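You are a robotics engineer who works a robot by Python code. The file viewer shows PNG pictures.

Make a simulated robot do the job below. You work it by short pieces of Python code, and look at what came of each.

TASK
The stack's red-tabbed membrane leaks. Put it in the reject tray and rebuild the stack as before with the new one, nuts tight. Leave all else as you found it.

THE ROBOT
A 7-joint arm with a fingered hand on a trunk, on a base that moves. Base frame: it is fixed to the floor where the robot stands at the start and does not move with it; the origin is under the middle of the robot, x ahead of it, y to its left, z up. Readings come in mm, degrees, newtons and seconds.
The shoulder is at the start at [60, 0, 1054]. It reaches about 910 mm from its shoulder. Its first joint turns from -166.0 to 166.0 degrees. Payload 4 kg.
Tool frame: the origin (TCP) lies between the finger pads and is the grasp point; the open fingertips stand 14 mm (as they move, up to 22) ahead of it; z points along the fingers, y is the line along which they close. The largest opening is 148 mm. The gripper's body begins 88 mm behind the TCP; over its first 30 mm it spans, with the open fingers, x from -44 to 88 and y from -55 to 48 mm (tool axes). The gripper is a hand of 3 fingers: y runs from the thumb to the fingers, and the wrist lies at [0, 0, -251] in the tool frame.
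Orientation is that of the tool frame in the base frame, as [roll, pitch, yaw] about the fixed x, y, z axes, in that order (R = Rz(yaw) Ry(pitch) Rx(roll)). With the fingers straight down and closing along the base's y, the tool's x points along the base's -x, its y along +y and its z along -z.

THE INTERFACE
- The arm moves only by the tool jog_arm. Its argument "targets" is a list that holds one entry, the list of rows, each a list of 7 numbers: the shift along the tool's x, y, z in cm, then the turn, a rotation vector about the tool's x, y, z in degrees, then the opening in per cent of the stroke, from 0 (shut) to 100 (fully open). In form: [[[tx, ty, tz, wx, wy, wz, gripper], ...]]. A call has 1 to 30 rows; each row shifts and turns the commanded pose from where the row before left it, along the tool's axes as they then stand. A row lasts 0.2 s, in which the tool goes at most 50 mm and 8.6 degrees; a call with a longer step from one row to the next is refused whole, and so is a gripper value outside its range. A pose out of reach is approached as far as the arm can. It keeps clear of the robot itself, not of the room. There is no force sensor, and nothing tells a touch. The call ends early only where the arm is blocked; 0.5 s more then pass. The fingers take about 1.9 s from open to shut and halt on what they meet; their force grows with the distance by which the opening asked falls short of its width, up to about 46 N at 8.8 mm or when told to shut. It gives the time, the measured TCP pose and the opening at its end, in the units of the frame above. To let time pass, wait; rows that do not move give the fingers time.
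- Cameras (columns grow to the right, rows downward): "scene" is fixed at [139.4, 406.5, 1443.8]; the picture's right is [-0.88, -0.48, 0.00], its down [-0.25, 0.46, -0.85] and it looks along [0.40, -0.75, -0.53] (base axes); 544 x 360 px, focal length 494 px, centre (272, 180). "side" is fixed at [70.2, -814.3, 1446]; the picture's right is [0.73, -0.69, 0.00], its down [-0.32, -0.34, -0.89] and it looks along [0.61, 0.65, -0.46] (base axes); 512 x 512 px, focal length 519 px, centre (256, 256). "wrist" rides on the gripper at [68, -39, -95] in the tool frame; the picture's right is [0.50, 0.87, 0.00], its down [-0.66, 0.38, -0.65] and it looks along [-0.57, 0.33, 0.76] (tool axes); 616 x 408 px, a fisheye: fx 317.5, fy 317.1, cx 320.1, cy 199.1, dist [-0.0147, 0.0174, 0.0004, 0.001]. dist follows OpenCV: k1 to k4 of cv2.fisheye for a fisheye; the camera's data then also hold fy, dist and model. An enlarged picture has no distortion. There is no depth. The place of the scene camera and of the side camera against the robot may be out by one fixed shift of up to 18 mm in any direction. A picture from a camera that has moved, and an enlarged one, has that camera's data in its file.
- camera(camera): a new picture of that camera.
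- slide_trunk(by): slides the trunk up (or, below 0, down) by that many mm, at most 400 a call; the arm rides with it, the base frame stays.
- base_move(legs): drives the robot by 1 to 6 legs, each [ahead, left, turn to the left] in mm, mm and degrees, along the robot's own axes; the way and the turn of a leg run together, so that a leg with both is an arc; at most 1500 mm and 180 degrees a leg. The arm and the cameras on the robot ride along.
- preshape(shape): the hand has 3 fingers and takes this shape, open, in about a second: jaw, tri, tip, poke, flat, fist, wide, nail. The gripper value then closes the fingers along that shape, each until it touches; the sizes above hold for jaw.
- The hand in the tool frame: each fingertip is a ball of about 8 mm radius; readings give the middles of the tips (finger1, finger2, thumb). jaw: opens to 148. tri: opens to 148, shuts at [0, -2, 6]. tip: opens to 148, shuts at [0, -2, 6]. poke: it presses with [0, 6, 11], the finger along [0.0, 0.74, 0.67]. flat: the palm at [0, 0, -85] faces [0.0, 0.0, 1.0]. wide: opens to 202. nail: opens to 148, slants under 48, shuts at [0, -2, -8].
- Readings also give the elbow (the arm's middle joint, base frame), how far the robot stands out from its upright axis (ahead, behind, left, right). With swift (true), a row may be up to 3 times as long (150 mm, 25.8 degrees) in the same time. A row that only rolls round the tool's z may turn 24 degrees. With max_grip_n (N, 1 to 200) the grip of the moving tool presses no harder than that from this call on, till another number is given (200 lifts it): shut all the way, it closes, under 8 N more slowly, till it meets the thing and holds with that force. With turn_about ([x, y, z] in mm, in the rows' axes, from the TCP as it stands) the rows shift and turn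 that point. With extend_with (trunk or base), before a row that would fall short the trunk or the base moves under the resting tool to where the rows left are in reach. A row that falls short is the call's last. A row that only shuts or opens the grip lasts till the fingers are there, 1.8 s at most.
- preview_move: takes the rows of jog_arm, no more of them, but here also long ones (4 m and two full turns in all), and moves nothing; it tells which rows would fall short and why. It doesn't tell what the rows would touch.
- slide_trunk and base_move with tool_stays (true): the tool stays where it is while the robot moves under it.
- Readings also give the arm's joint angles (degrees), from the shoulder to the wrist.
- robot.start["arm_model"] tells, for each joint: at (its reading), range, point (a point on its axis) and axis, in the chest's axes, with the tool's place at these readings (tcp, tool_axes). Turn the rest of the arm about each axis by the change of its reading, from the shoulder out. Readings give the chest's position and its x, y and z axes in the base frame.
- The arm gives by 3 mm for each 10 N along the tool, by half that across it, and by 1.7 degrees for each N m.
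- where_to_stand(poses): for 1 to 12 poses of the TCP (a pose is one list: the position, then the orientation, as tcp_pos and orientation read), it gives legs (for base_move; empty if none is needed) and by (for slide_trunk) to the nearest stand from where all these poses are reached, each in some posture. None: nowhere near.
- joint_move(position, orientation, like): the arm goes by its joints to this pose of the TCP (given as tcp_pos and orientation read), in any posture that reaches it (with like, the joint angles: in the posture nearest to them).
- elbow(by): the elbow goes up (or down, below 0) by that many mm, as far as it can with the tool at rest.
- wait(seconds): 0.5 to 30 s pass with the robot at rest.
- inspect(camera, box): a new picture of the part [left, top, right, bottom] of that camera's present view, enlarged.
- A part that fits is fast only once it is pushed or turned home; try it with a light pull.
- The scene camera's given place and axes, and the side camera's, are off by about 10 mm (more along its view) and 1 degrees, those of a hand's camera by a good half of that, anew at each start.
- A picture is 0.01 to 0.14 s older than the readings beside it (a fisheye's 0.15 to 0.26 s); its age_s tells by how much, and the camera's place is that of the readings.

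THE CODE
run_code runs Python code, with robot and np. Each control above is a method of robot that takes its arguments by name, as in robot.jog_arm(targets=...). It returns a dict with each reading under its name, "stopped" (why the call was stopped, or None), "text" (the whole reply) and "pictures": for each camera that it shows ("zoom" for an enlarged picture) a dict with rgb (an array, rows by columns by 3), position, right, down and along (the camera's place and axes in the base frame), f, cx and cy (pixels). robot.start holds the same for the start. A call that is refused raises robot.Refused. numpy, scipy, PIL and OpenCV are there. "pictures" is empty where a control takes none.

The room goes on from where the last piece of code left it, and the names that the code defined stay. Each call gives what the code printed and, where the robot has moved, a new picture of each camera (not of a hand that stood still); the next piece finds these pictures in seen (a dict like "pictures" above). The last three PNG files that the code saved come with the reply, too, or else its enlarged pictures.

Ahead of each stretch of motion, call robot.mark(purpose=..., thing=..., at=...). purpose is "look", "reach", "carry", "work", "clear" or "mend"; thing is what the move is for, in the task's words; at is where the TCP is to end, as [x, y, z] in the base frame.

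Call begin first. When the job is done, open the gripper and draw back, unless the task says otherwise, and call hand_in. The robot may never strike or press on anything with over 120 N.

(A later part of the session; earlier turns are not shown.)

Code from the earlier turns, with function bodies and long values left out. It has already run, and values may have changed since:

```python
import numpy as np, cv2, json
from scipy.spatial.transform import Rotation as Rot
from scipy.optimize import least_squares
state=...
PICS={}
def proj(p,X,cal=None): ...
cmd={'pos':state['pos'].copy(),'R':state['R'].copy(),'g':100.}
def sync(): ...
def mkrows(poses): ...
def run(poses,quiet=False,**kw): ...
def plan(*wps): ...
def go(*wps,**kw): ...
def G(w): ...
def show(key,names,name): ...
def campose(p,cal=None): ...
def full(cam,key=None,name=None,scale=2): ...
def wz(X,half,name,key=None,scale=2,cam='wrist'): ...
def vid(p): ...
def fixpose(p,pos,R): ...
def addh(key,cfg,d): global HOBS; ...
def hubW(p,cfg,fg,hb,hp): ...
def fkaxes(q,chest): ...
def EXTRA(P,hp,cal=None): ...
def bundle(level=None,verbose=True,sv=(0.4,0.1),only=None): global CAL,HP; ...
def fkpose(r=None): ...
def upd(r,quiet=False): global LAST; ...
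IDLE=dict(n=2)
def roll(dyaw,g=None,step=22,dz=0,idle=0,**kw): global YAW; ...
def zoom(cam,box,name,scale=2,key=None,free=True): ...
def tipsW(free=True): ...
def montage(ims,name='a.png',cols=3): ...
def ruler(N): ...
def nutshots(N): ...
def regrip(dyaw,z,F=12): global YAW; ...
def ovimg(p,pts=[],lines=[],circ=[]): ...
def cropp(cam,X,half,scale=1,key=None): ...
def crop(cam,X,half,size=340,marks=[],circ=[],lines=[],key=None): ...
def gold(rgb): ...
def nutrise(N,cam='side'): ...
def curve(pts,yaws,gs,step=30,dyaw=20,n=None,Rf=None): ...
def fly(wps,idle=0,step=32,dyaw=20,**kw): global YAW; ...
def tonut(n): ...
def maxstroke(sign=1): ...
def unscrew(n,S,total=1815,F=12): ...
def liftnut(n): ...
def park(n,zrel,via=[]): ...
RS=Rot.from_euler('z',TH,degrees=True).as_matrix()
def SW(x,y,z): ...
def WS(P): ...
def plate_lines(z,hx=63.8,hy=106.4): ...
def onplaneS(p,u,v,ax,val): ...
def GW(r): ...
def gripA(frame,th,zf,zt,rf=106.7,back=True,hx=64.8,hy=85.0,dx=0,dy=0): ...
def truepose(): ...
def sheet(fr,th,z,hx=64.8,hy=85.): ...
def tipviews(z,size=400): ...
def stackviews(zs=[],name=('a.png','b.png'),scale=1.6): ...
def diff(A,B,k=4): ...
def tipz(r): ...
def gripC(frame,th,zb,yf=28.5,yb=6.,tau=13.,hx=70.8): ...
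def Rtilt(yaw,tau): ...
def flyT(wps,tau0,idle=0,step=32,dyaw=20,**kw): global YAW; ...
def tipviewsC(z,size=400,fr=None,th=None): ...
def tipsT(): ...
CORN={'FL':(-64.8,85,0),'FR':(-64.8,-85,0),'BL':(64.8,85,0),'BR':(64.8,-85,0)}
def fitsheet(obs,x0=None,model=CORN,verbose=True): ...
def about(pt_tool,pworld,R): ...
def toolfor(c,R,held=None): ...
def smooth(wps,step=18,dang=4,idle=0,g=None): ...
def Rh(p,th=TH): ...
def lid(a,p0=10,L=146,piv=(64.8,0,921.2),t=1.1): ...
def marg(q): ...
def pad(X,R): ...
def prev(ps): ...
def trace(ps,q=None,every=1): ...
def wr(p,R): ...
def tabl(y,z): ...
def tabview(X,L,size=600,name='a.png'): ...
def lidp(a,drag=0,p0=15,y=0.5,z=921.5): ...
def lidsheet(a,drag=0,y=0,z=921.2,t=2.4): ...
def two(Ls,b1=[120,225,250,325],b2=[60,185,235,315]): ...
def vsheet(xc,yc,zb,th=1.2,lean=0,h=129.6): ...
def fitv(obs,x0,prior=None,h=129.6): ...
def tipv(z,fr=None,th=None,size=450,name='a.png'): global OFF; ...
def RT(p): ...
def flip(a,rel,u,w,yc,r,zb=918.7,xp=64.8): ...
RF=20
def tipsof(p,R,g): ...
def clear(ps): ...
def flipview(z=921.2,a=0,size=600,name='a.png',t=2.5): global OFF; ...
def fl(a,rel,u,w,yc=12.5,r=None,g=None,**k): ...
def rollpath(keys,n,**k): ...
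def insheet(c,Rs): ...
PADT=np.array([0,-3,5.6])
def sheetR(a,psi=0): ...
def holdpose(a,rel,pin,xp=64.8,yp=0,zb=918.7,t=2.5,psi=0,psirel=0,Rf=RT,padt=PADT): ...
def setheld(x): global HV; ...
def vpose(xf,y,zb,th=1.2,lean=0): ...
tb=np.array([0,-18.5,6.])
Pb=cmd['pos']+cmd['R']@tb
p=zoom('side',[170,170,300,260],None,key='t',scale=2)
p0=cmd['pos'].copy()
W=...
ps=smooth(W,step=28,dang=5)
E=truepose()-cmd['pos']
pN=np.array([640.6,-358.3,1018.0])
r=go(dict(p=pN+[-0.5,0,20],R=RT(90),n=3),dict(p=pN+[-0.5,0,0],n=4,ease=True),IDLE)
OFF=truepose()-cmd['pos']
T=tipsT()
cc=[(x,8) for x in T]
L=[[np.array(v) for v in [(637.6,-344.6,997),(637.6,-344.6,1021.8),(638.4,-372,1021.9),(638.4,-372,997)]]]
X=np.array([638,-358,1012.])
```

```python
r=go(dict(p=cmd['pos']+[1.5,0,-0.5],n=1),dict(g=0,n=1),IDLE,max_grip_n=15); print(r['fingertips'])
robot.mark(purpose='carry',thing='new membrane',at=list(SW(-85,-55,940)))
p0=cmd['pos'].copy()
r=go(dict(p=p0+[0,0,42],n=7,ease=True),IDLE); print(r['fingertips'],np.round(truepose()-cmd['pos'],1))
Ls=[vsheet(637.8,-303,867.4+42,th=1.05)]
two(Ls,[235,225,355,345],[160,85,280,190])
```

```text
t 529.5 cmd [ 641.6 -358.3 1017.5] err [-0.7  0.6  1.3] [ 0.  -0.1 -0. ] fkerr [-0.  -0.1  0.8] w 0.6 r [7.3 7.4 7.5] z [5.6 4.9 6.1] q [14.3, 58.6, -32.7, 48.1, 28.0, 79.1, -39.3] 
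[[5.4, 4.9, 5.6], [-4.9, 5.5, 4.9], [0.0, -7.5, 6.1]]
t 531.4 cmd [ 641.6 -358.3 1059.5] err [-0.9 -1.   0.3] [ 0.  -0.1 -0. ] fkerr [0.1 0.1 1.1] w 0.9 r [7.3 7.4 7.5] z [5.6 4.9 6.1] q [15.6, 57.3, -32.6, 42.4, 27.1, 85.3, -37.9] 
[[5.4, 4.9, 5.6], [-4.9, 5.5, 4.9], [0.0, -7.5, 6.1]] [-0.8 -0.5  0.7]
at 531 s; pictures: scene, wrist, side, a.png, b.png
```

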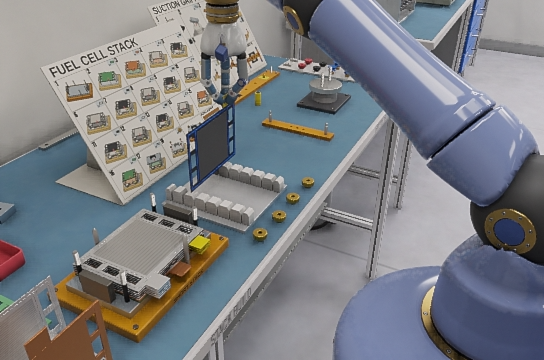

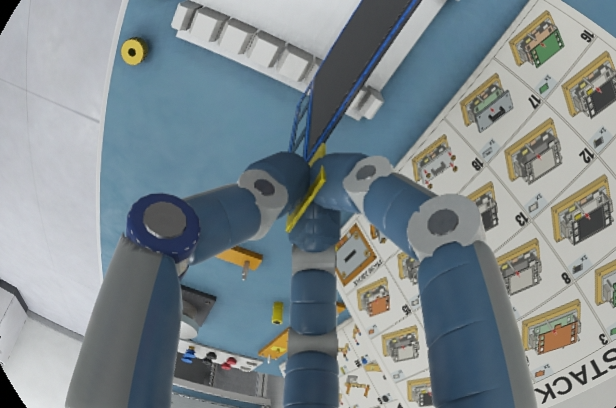

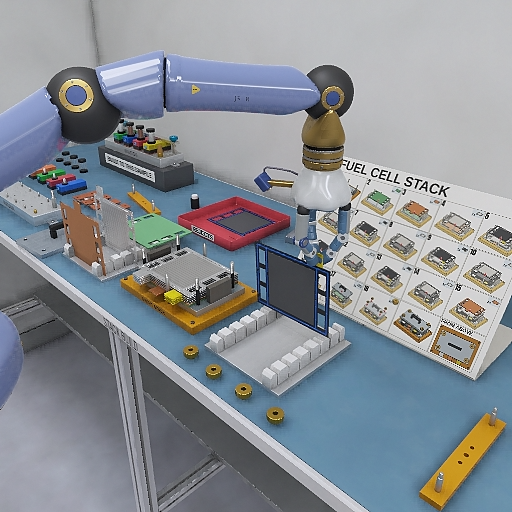

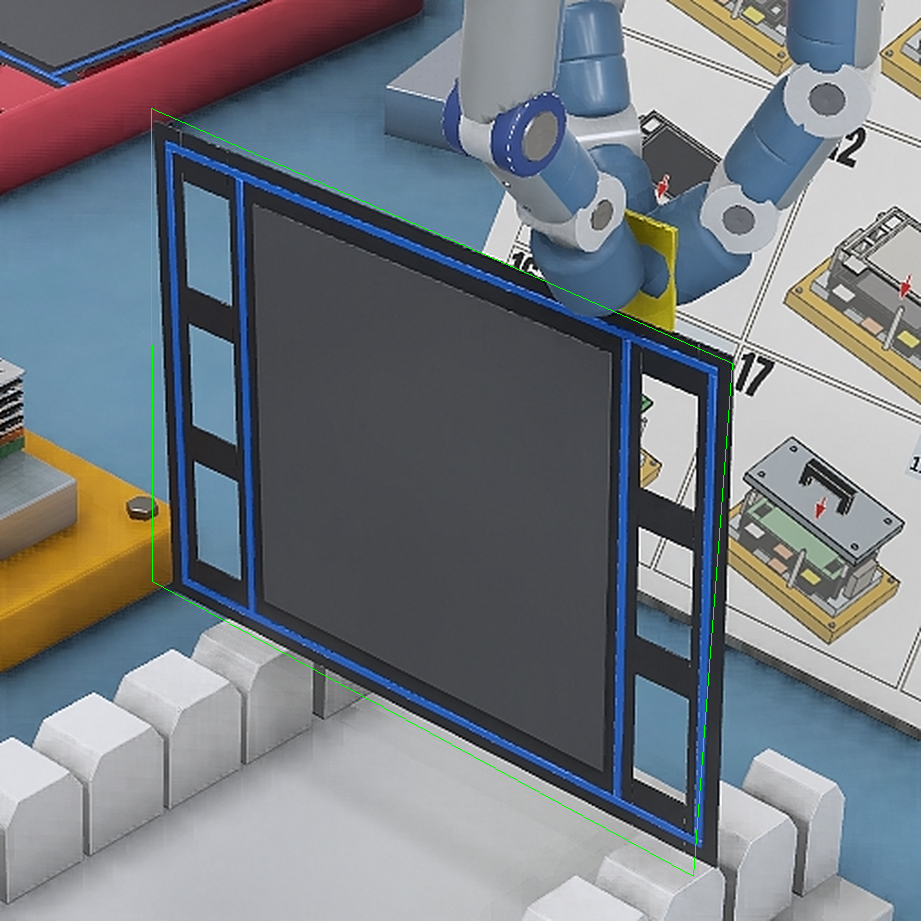

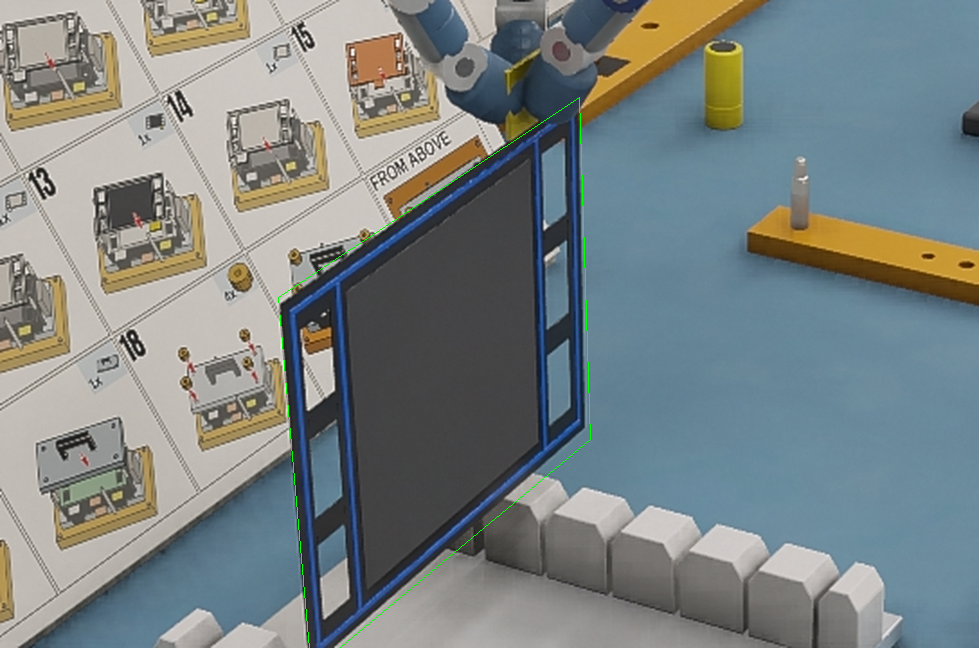

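```python
pinN=np.array([-79.8,-55.,0]); KH=dict(zb=917.4,t=1.3)
pT,RTn=holdpose(45,0,pinN,xp=28,zb=980,t=1.3); pT=pT+[0,-201,0]; print(pT)
p0=cmd['pos'].copy()
W=[(p0+[-15,4,18],RT(82),0),(pT,RTn,0)]
ps=smooth(W,step=14,dang=4); print(len(ps),prev(ps))
r=run(ps); print(r['fingertips'])
r=robot.base_move(legs=[[0,201,0]]); upd(r,True); print(r['text'])
cmd['R']=state['R'].copy(); cmd['pos']=truepose(); print(cmd['pos'])
def twoS(Ls,b1=[125,175,255,305],b2=[50,130,240,300]):
    p=zoom('side',b1,None,key='t',scale=2.4); ovimg(p,lines=Ls).save('a.png')
    p=zoom('scene',b2,None,key='t2',scale=2.4); ovimg(p,lines=Ls).save('b.png')
twoS([lidsheet(45,drag=36.8,z=980,t=1.3)])
```

```text
[ 533.98 -301.56 1088.79]
16 every row is in reach
fingertips at the last pose, as now bent (base frame): [[541.0, -295.0, 1089.0], [541.0, -306.0, 1089.0], [533.0, -301.0, 1080.0]]
t 535.1 cmd [ 534.  -301.6 1088.8] err [-0.1  1.   0.2] [ 0.  -0.2 -0.1] fkerr [-0.2  1.  -0.6] w 1.0 r [7.3 7.4 7.1] z [5.6 4.9 4.3] q [26.5, 11.4, -15.0, 124.8, 79.1, 31.3, -107.9] 
[[5.4, 4.9, 5.6], [-4.9, 5.5, 4.9], [0.7, -7.1, 4.3]]
clock: 536.9
tcp_pos: [534.6, -105.1, 1088.3]
orientation: [135.0, 0.0, 90.8]
gripper_width: 1.0
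shape: wide
fingertips: [[5.4, 4.9, 5.6], [-4.9, 5.5, 4.9], [0.7, -7.1, 4.3]]
joint angles: [26.5, 11.4, -15.1, 124.7, 79.0, 31.3, -107.7]
elbow: [174.4, 68.9, 1471.8]
trunk travel left (down, up): [-584.0, 6.0]
robot x, y, heading: [28.5, 121.3, -0.0]
stands out: [526.0, 315.0, 313.0, 306.0]
chest position: [29.2, 122.2, 1147.9]
chest axes: [[1.0, 0.0, 0.0], [0.0, 1.0, 0.0002], [0.0, -0.0002, 1.0]]
[ 534.21 -104.67 1088.3 ]
at 537 s; pictures: scene, wrist, side, a.png, b.png
```

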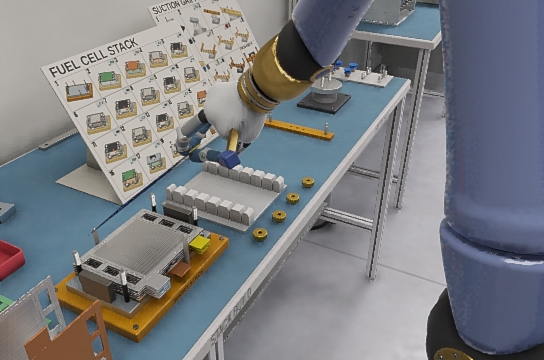

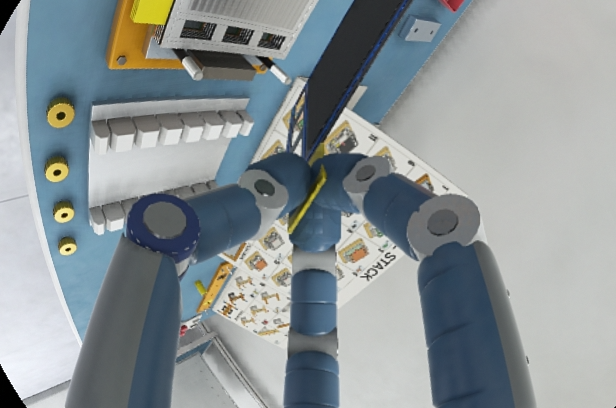

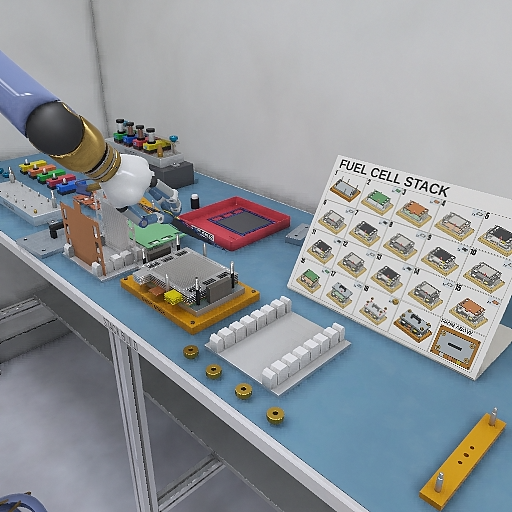

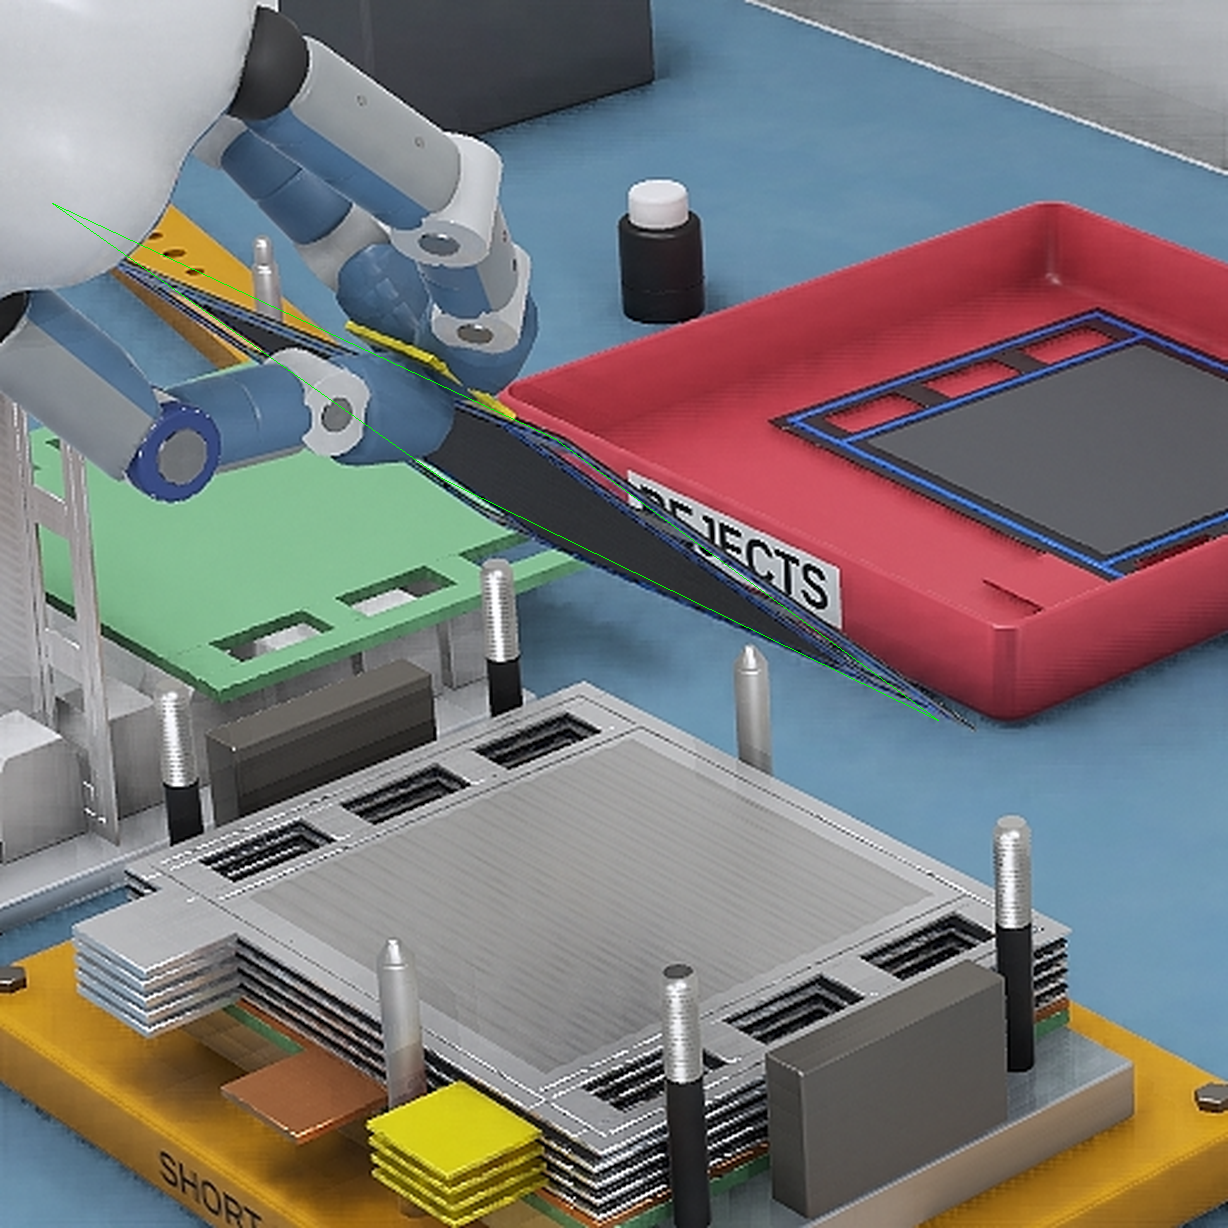

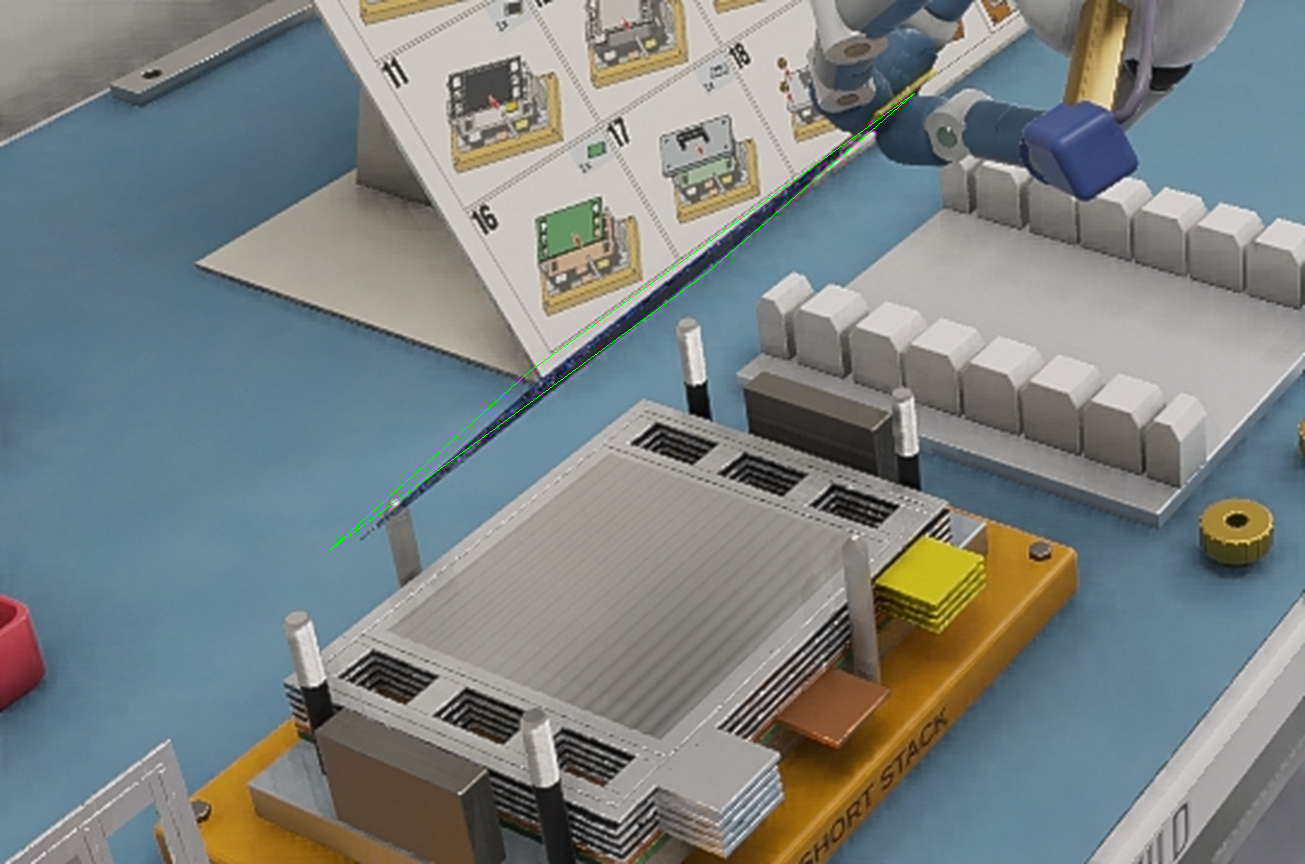

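```python
def fitS(obs,x0,a0,prior=None,wp=2.0):
    obs=[(PICS[o[0]],)+tuple(o[1:]) for o in obs]
    def RR(x): return RS@Rot.from_euler('z',x[5],degrees=True).as_matrix()@Rot.from_euler('y',x[4],degrees=True).as_matrix()@Rot.from_euler('x',x[3],degrees=True).as_matrix()
    def f(x):
        R=RR(x); e=[proj(p,x[:3]+R@np.array(CORN[n] if isinstance(n,str) else n,float))[0]-[u,v] for p,n,u,v in obs]
        if prior is not None: e.append(wp*(x[:3]+R@prior[0]-prior[1]))
        return np.concatenate(e)
    s=least_squares(f,np.r_[x0,0,a0,0]); R=RR(s.x); print('roll,pitch,yaw',np.round(s.x[3:],2),'rms',np.sqrt((s.fun**2).mean()).round(1))
    print({n:np.round(WS(s.x[:3]+R@np.array(CORN[n],float)),1).tolist() for n in CORN})
    return s.x[:3],R
def hold(c,Rs):
    global HS
    tp=truepose(); HS=(cmd['R'].T@(c-tp),cmd['R'].T@Rs); print('pinch in sheet',np.round(Rs.T@(tp+cmd['R']@PADT-c),1),'rel',np.round(np.degrees(Rot.from_matrix(Rs.T@cmd['R']@(RS.T@RT(0)).T).as_rotvec()),1),'E',np.round(tp-cmd['pos'],1))
def spose(a,xb,zb,yb=0,t=1.3,drel=0,psi=0,pinl=None):
    """TCP pose for the held sheet at pitch a, back bottom edge at (xb,yb,zb); drel pitches the hand about the pinch"""
    R_=sheetR(a,psi); c=SW(xb,yb,zb)+R_@np.array([-64.8,0,t]); Rt=R_@HS[1].T; p=c-Rt@HS[0]
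    if drel:
        X=p+Rt@(PADT if pinl is None else pinl); Rt=Rot.from_rotvec(R_[:,1]*np.radians(drel)).as_matrix()@Rt; p=X-Rt@(PADT if pinl is None else pinl)
    return p,Rt
tp=truepose()
c,Rs=fitS([('t','BR',974,729),('t','FR',563,440),('t','BL',500,521),('t2','BL',361,541),('t2','FL',545,374)],SW(-18,-4,1026),45,prior=(np.array([-79.8,-55,-0.65]),tp+cmd['R']@[0,-1.3,5.3]))
hold(c,Rs)
```

```text
roll,pitch,yaw [-4.58 44.58 -4.98] rms 3.0
{'FL': [-59.7, 78.7, 1065.5], 'FR': [-64.9, -90.9, 1075.1], 'BL': [32.3, 70.7, 974.5], 'BR': [27.1, -99.0, 984.2]}
pinch in sheet [-78.  -53.9  -0.5] rel [1.2 0.3 3.5] E [0. 0. 0.]
at 537 s; pictures: none, as the robot has not moved
```

```python
W=[(*spose(38,24,960),0),(*spose(31,24,930),0)]
ps=smooth(W,step=12,dang=2.5,idle=2); print(len(ps),prev(ps))
r=run(ps); print(r['fingertips'],np.round(truepose()-cmd['pos'],1))
twoS([lidsheet(31,drag=40.8,z=930,t=1.3)],[115,210,250,320],[65,175,235,300])
```

```text
12 every row is in reach
fingertips at the last pose, as now bent (base frame): [[515.0, -94.0, 1012.0], [515.0, -105.0, 1011.0], [509.0, -100.0, 1001.0]]
t 539.4 cmd [ 508.4 -100.3 1009.6] err [-0.3 -0.5 -0.8] [-0.   0.4  0.3] fkerr [ 1.2  2.7 -0.9] w 1.0 r [7.3 7.4 7.1] z [5.6 4.9 4.3] q [35.4, 26.7, -15.0, 135.7, 114.3, 55.0, -153.8] 
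[[5.4, 4.9, 5.6], [-4.9, 5.5, 4.9], [0.7, -7.1, 4.3]] [ 0.3  0.4 -0.8]
at 539 s; pictures: scene, wrist, side, a.png, b.png
```

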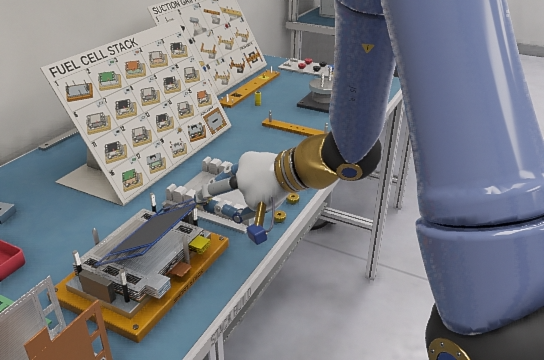

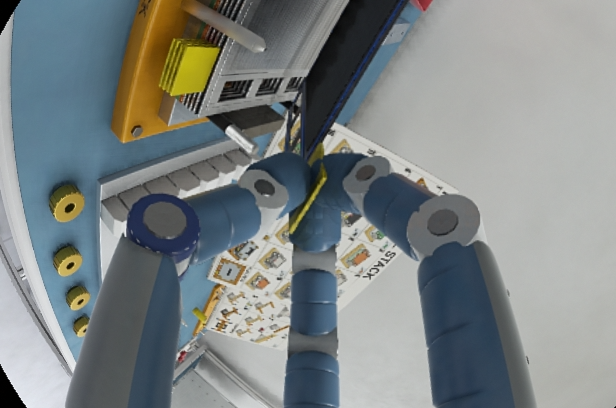

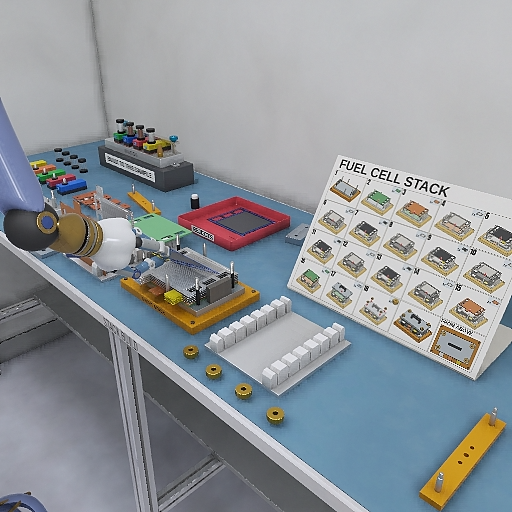

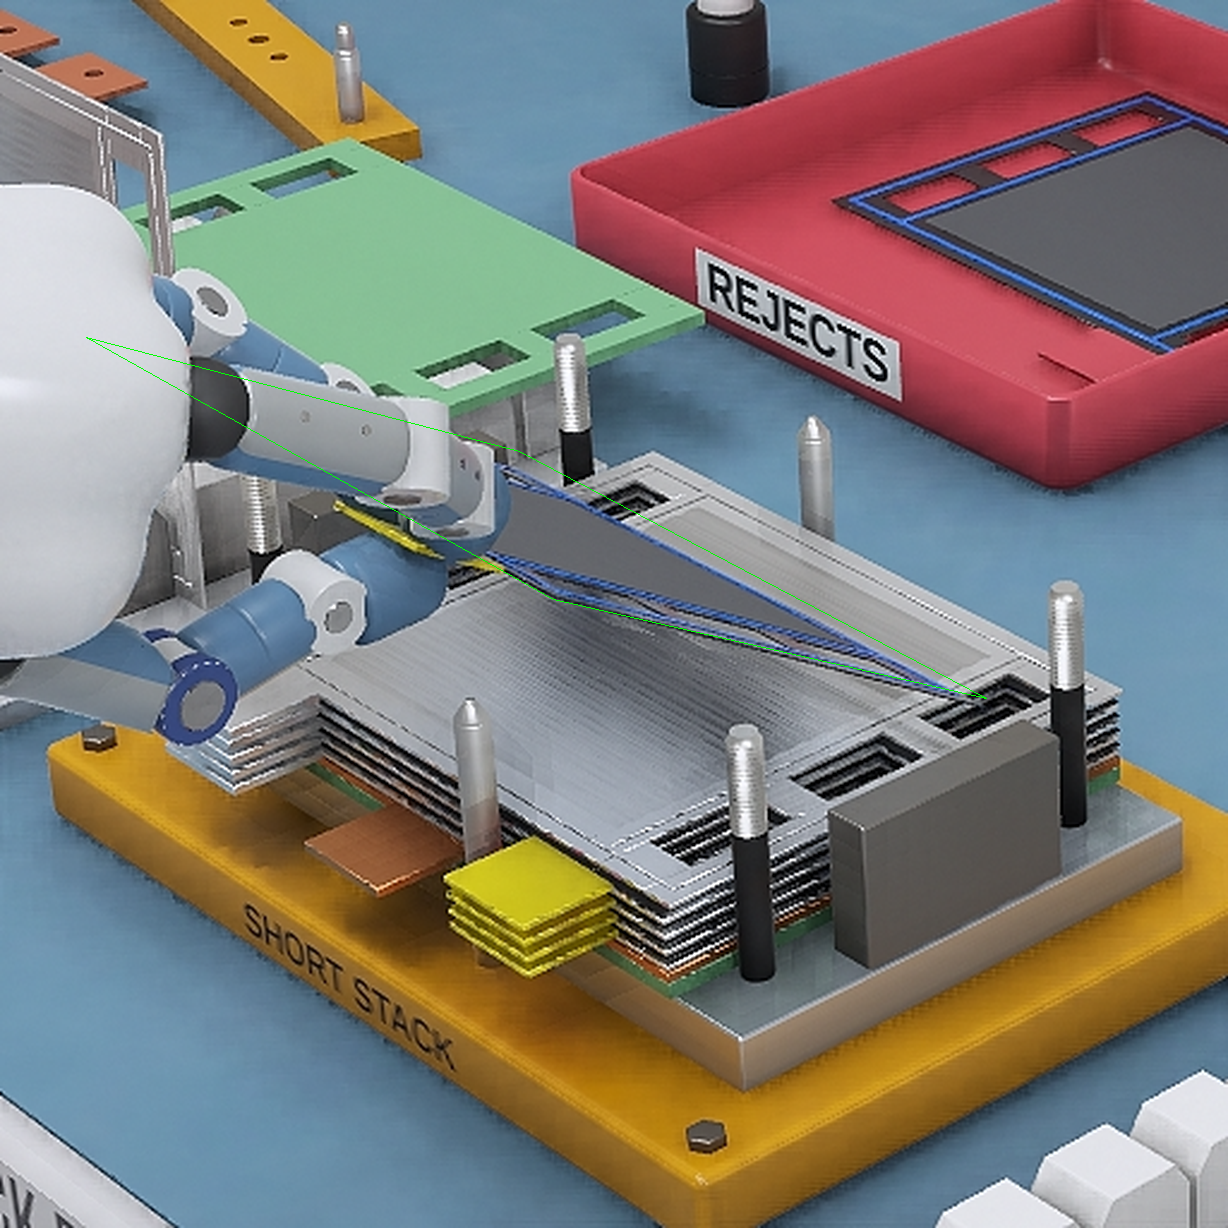

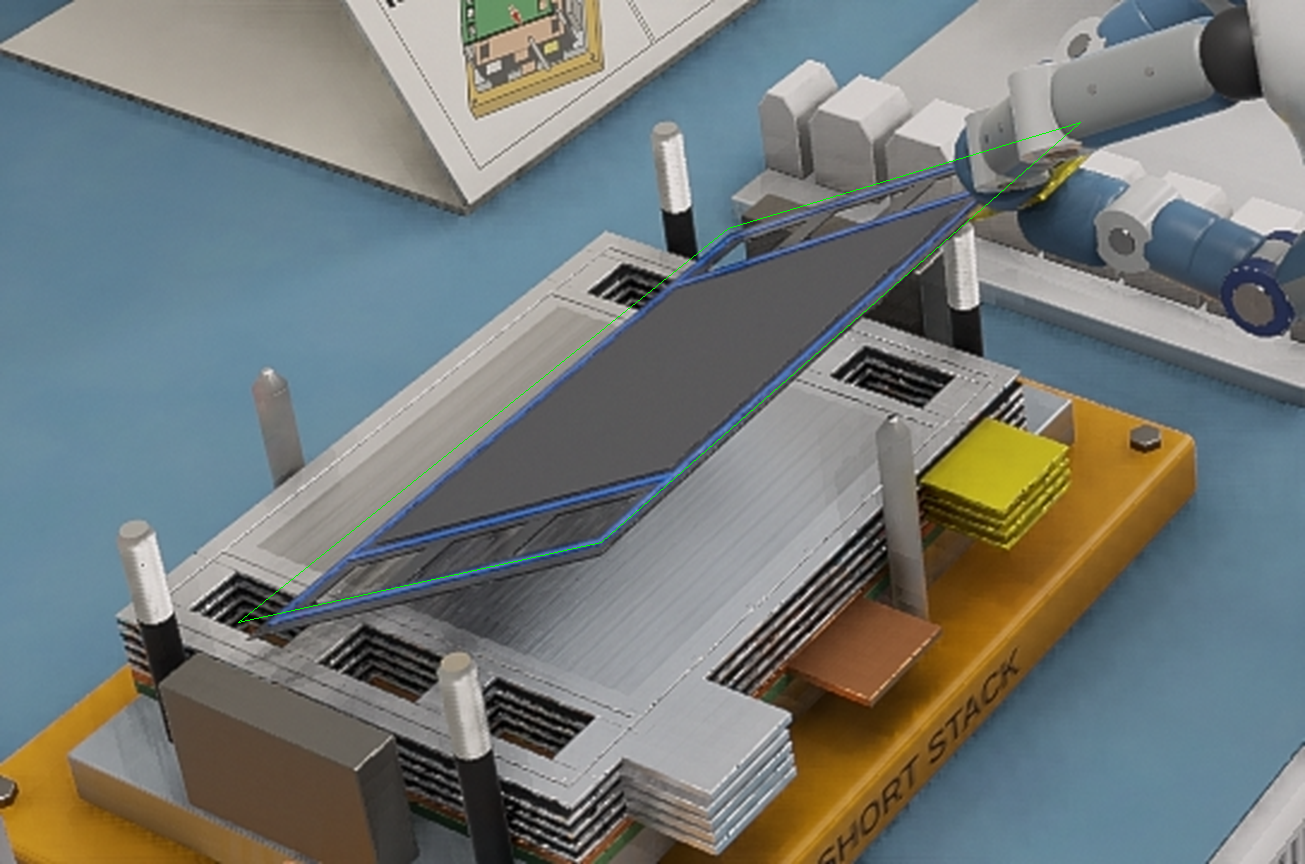

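```python
tp=truepose()
c,Rs=fitS([('t','BR',982,699),('t','FR',557,600),('t2','BL',250,634),('t2','FL',603,552),('t2','BR',728,229)],SW(-30,0,963),31,prior=(np.array([-79.8,-55,-0.65]),tp+cmd['R']@[0,-1.3,5.3]),wp=1.0)
hold(c,Rs)
```

```text
roll,pitch,yaw [-0.9  31.43 -0.02] rms 2.4
{'FL': [-87.4, 85.1, 995.9], 'FR': [-86.1, -84.9, 998.2], 'BL': [23.2, 85.0, 928.3], 'BR': [24.5, -84.9, 930.6]}
pinch in sheet [-77.4 -53.6  -1.1] rel [ 2.  -0.2  3.5] E [ 0.3  0.4 -0.8]
at 539 s; pictures: none, as the robot has not moved
```

```python
c,Rs=fitS([('t','BR',982,699),('t','FR',557,600),('t2','BL',250,634),('t2','FL',603,552),('t2','BR',728,229)],SW(-30,0,963),31)
hold(c,Rs); E=truepose()-cmd['pos']
def sp(a,xb,zb,g=0,**k):
    p_,R_=spose(a,xb,zb,**k); return (p_-E,R_,g)
W=[sp(30,36,924.5),sp(29,52,922),sp(28,62.5,919.5),sp(24,63.5,917.6,drel=6)]
ps=smooth(W,step=6,dang=2,idle=2); print(len(ps),prev(ps))
r=run(ps); print(r['fingertips'],np.round(truepose()-cmd['pos'],1))
twoS([lidsheet(24,drag=1.3,z=917.4,t=1.3)],[125,222,250,320],[65,185,225,300])
```

```text
roll,pitch,yaw [-0.89 31.42 -0.02] rms 2.6
{'FL': [-87.5, 85.1, 995.9], 'FR': [-86.1, -84.9, 998.2], 'BL': [23.1, 85.0, 928.3], 'BR': [24.5, -84.9, 930.6]}
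pinch in sheet [-77.4 -53.6  -1. ] rel [ 2.  -0.2  3.5] E [ 0.3  0.4 -0.8]
14 every row is in reach
fingertips at the last pose, as now bent (base frame): [[546.0, -93.0, 984.0], [547.0, -104.0, 983.0], [540.0, -99.0, 973.0]]
t 542.3 cmd [539.6 -99.9 981.8] err [1.8 0.2 1. ] [ 0.  -0.1  0.1] fkerr [2.1 2.3 0.2] w 1.3 r [7.3 7.4 6.6] z [5.6 4.9 5.5] q [33.8, 34.3, -12.9, 131.5, 121.6, 57.6, -157.0] 
[[5.4, 4.9, 5.6], [-4.9, 5.5, 4.9], [0.1, -6.6, 5.5]] [1.4 0.8 0.2]
at 542 s; pictures: scene, wrist, side, a.png, b.png
```

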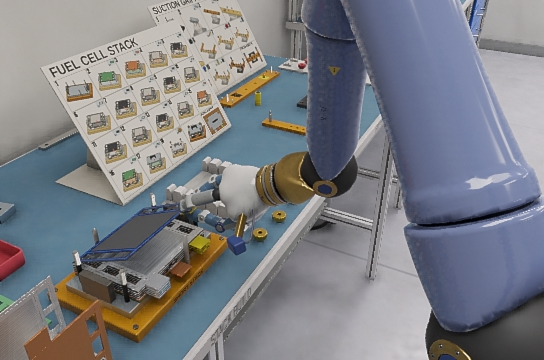

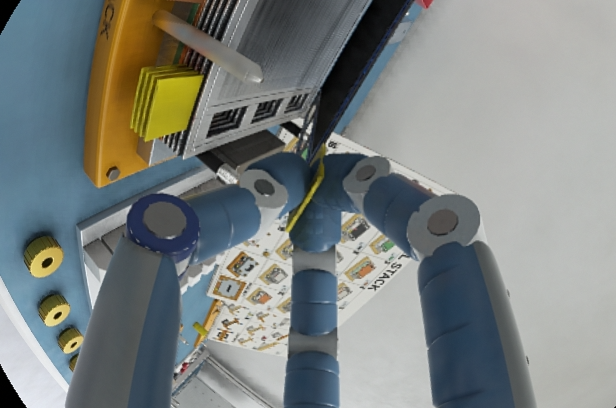

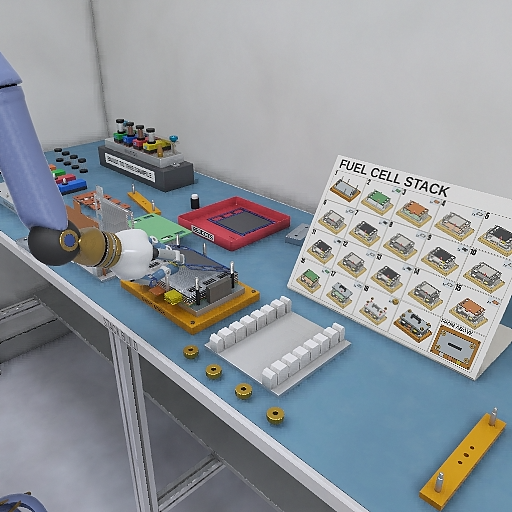

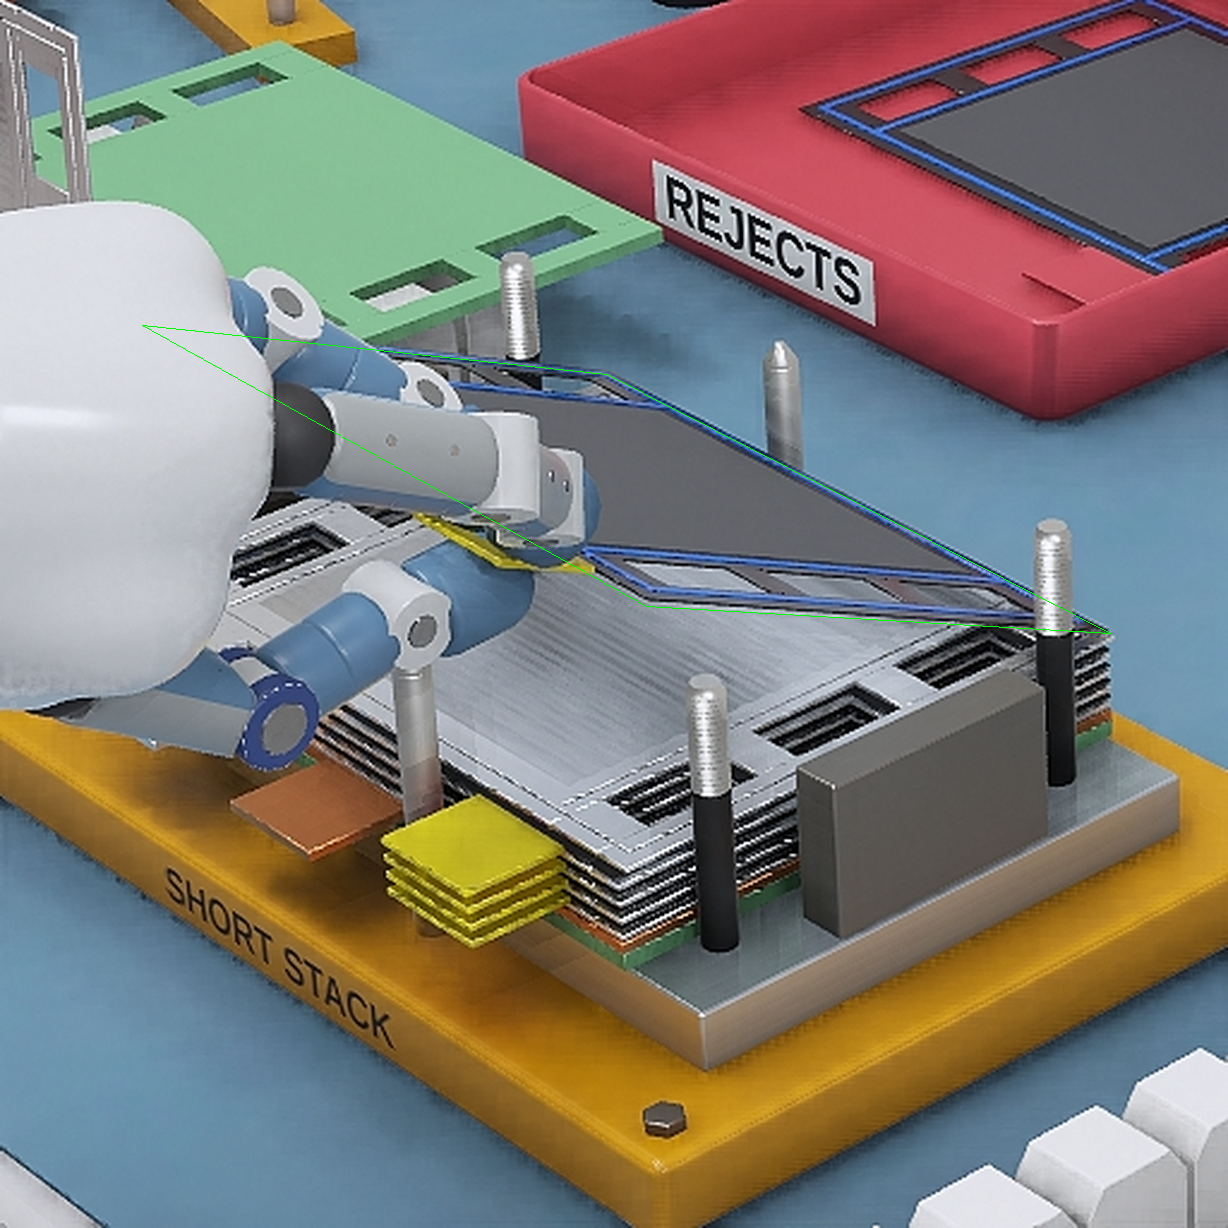

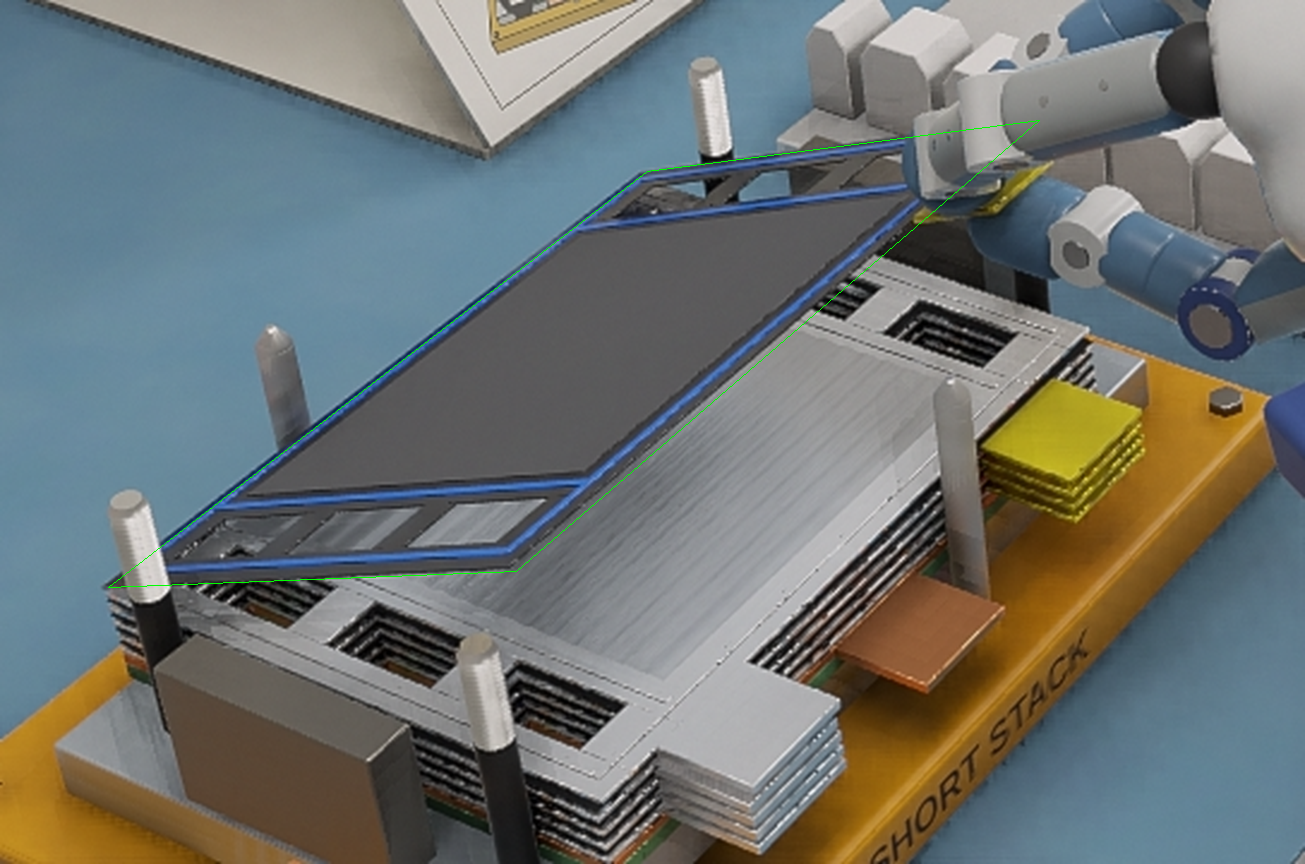

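```python
E=truepose()-cmd['pos']; E=np.array([1.5,0.4,0.0])
ps=[sp(a,64.2,917.4,drel=30-a+(24-a)*0.4) for a in (23,21.5,20,18.5,17,15.5,14.5,14,14,14)]
print(prev(ps)); r=run(ps); print(r['fingertips'],np.round(truepose()-cmd['pos'],1))
twoS([lidsheet(14,drag=0.5,z=917.4,t=1.3)],[125,232,250,320],[65,195,225,305])
```

```text
every row is in reach
fingertips at the last pose, as now bent (base frame): [[538.0, -94.0, 959.0], [538.0, -105.0, 959.0], [532.0, -99.0, 949.0]]
t 544.4 cmd [ 531.4 -100.   957.6] err [ 0.2  0.5 -0.4] [0.2 0.  0.2] fkerr [ 0.6  0.9 -0.5] w 0.9 r [7.3 6.4 9.4] z [5.6 5.2 6.7] q [33.2, 36.1, -13.7, 131.0, 120.5, 54.8, -156.4] 
[[5.4, 4.9, 5.6], [-4.5, 4.5, 5.2], [-0.6, -9.4, 6.7]] [-0.3  0.1  0. ]
at 544 s; pictures: scene, wrist, side, a.png, b.png
```

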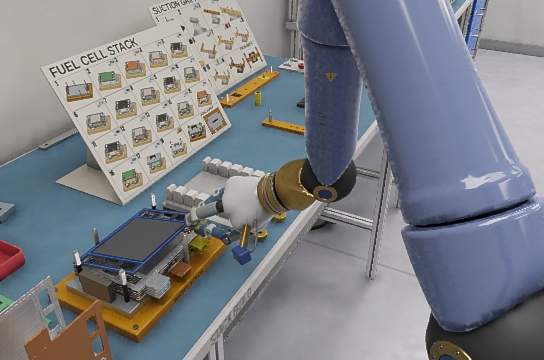

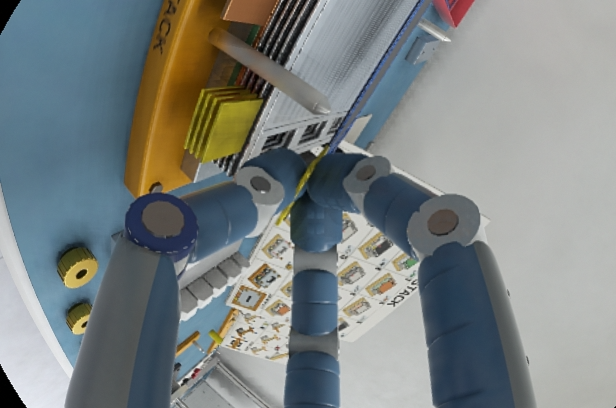

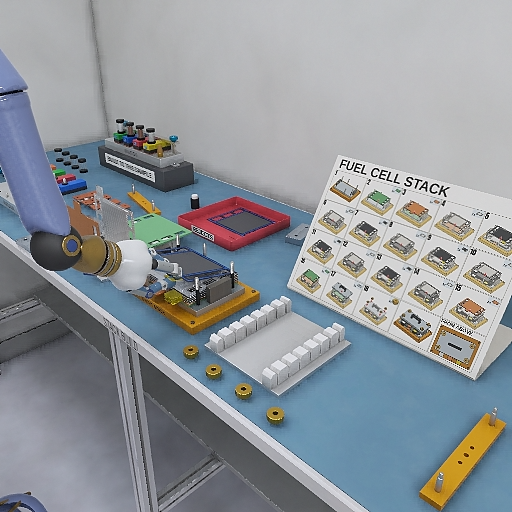

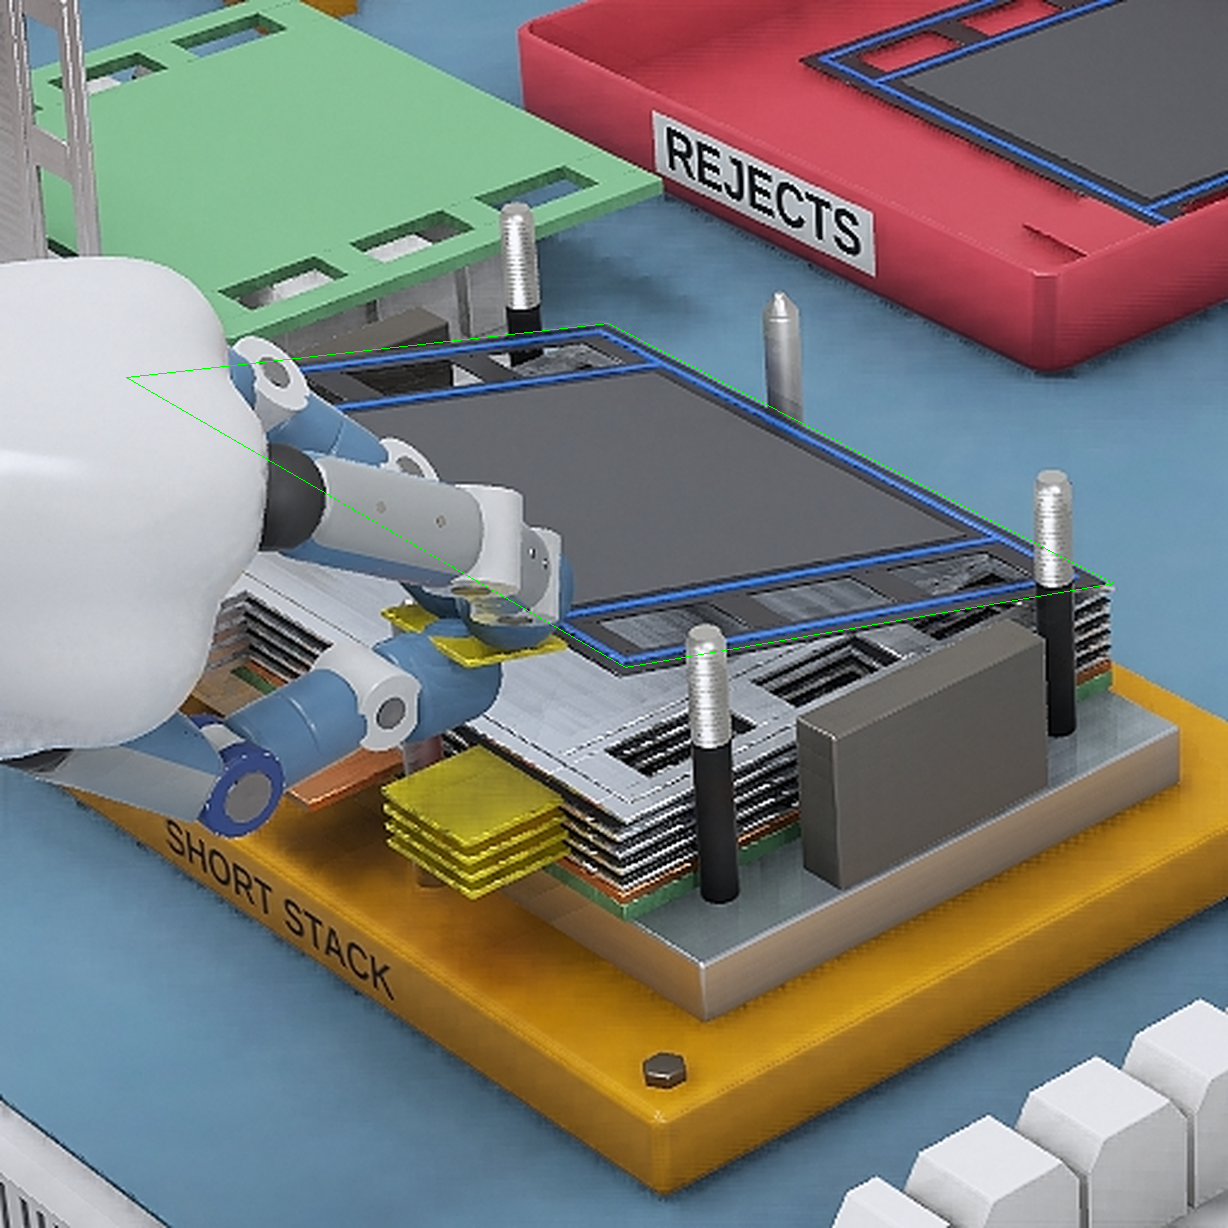

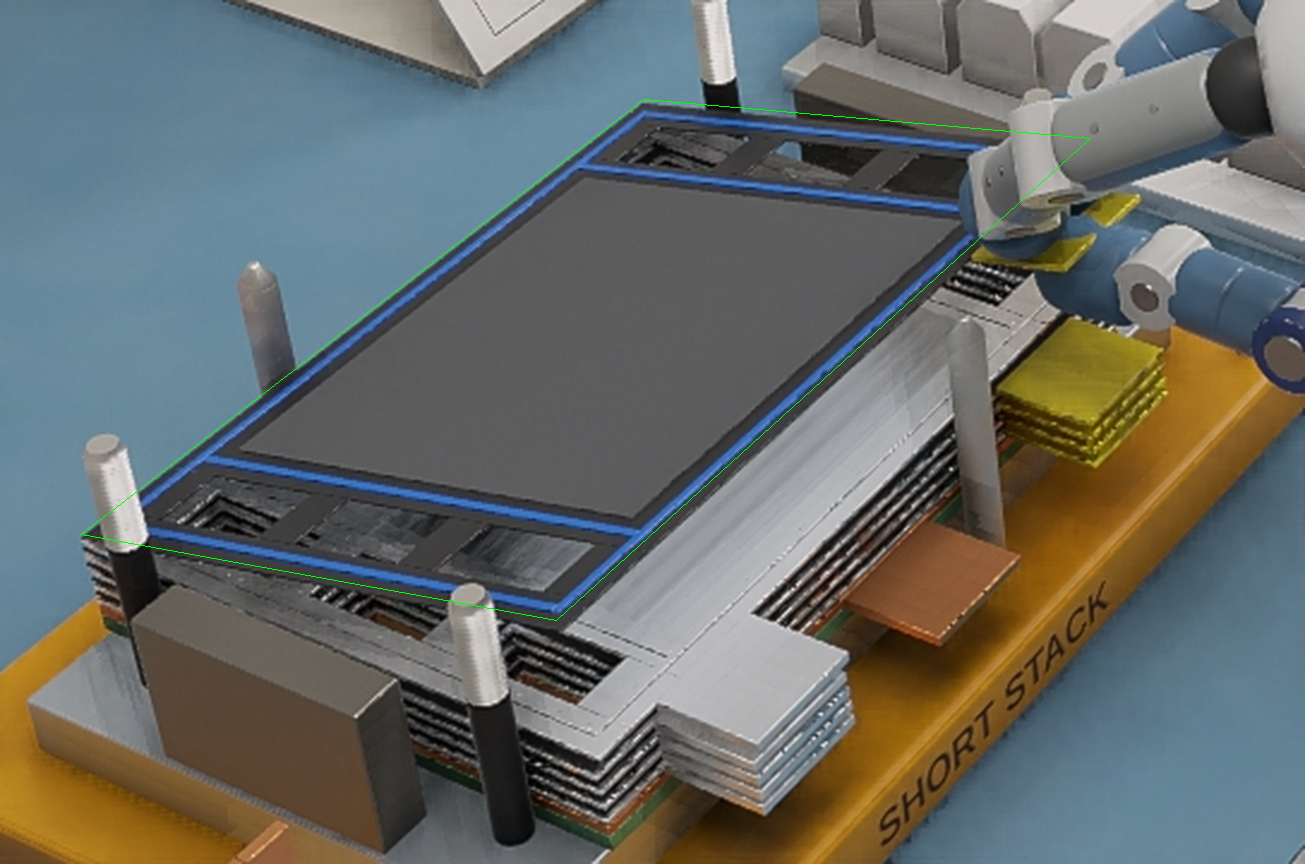

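```python
E=np.array([0.3,0.2,0.0])
ps=[sp(a,64.3,917.4,drel=34-a) for a in (13,12,11,10,9.2,8.7,8.7,8.7)]
r=run(ps); print(r['fingertips'],np.round(truepose()-cmd['pos'],1),[np.round(WS(t),1) for t in tipsT()])
twoS([lidsheet(8.3,drag=0.5,z=917.4,t=1.3)],[140,255,225,320],[120,210,220,280])
```

```text
t 546.1 cmd [530.1 -99.9 944.8] err [ 0.2 -0.2  0.5] [ 0.2 -0.1  0.2] fkerr [ 0.3  1.6 -0. ] w 0.5 r [ 7.3  6.4 10. ] z [5.6 5.2 6.8] q [33.3, 38.4, -13.7, 130.9, 121.9, 56.4, -158.5] 
[[5.4, 4.9, 5.6], [-4.5, 4.5, 5.2], [-0.3, -10.0, 6.8]] [-0.5 -0.2  0.6] [array([-72.8, -48.9, 946.7]), array([-73. , -58.8, 945.9]), array([-79.9, -53.9, 933.2])]
at 546 s; pictures: scene, wrist, side, a.png, b.png
```

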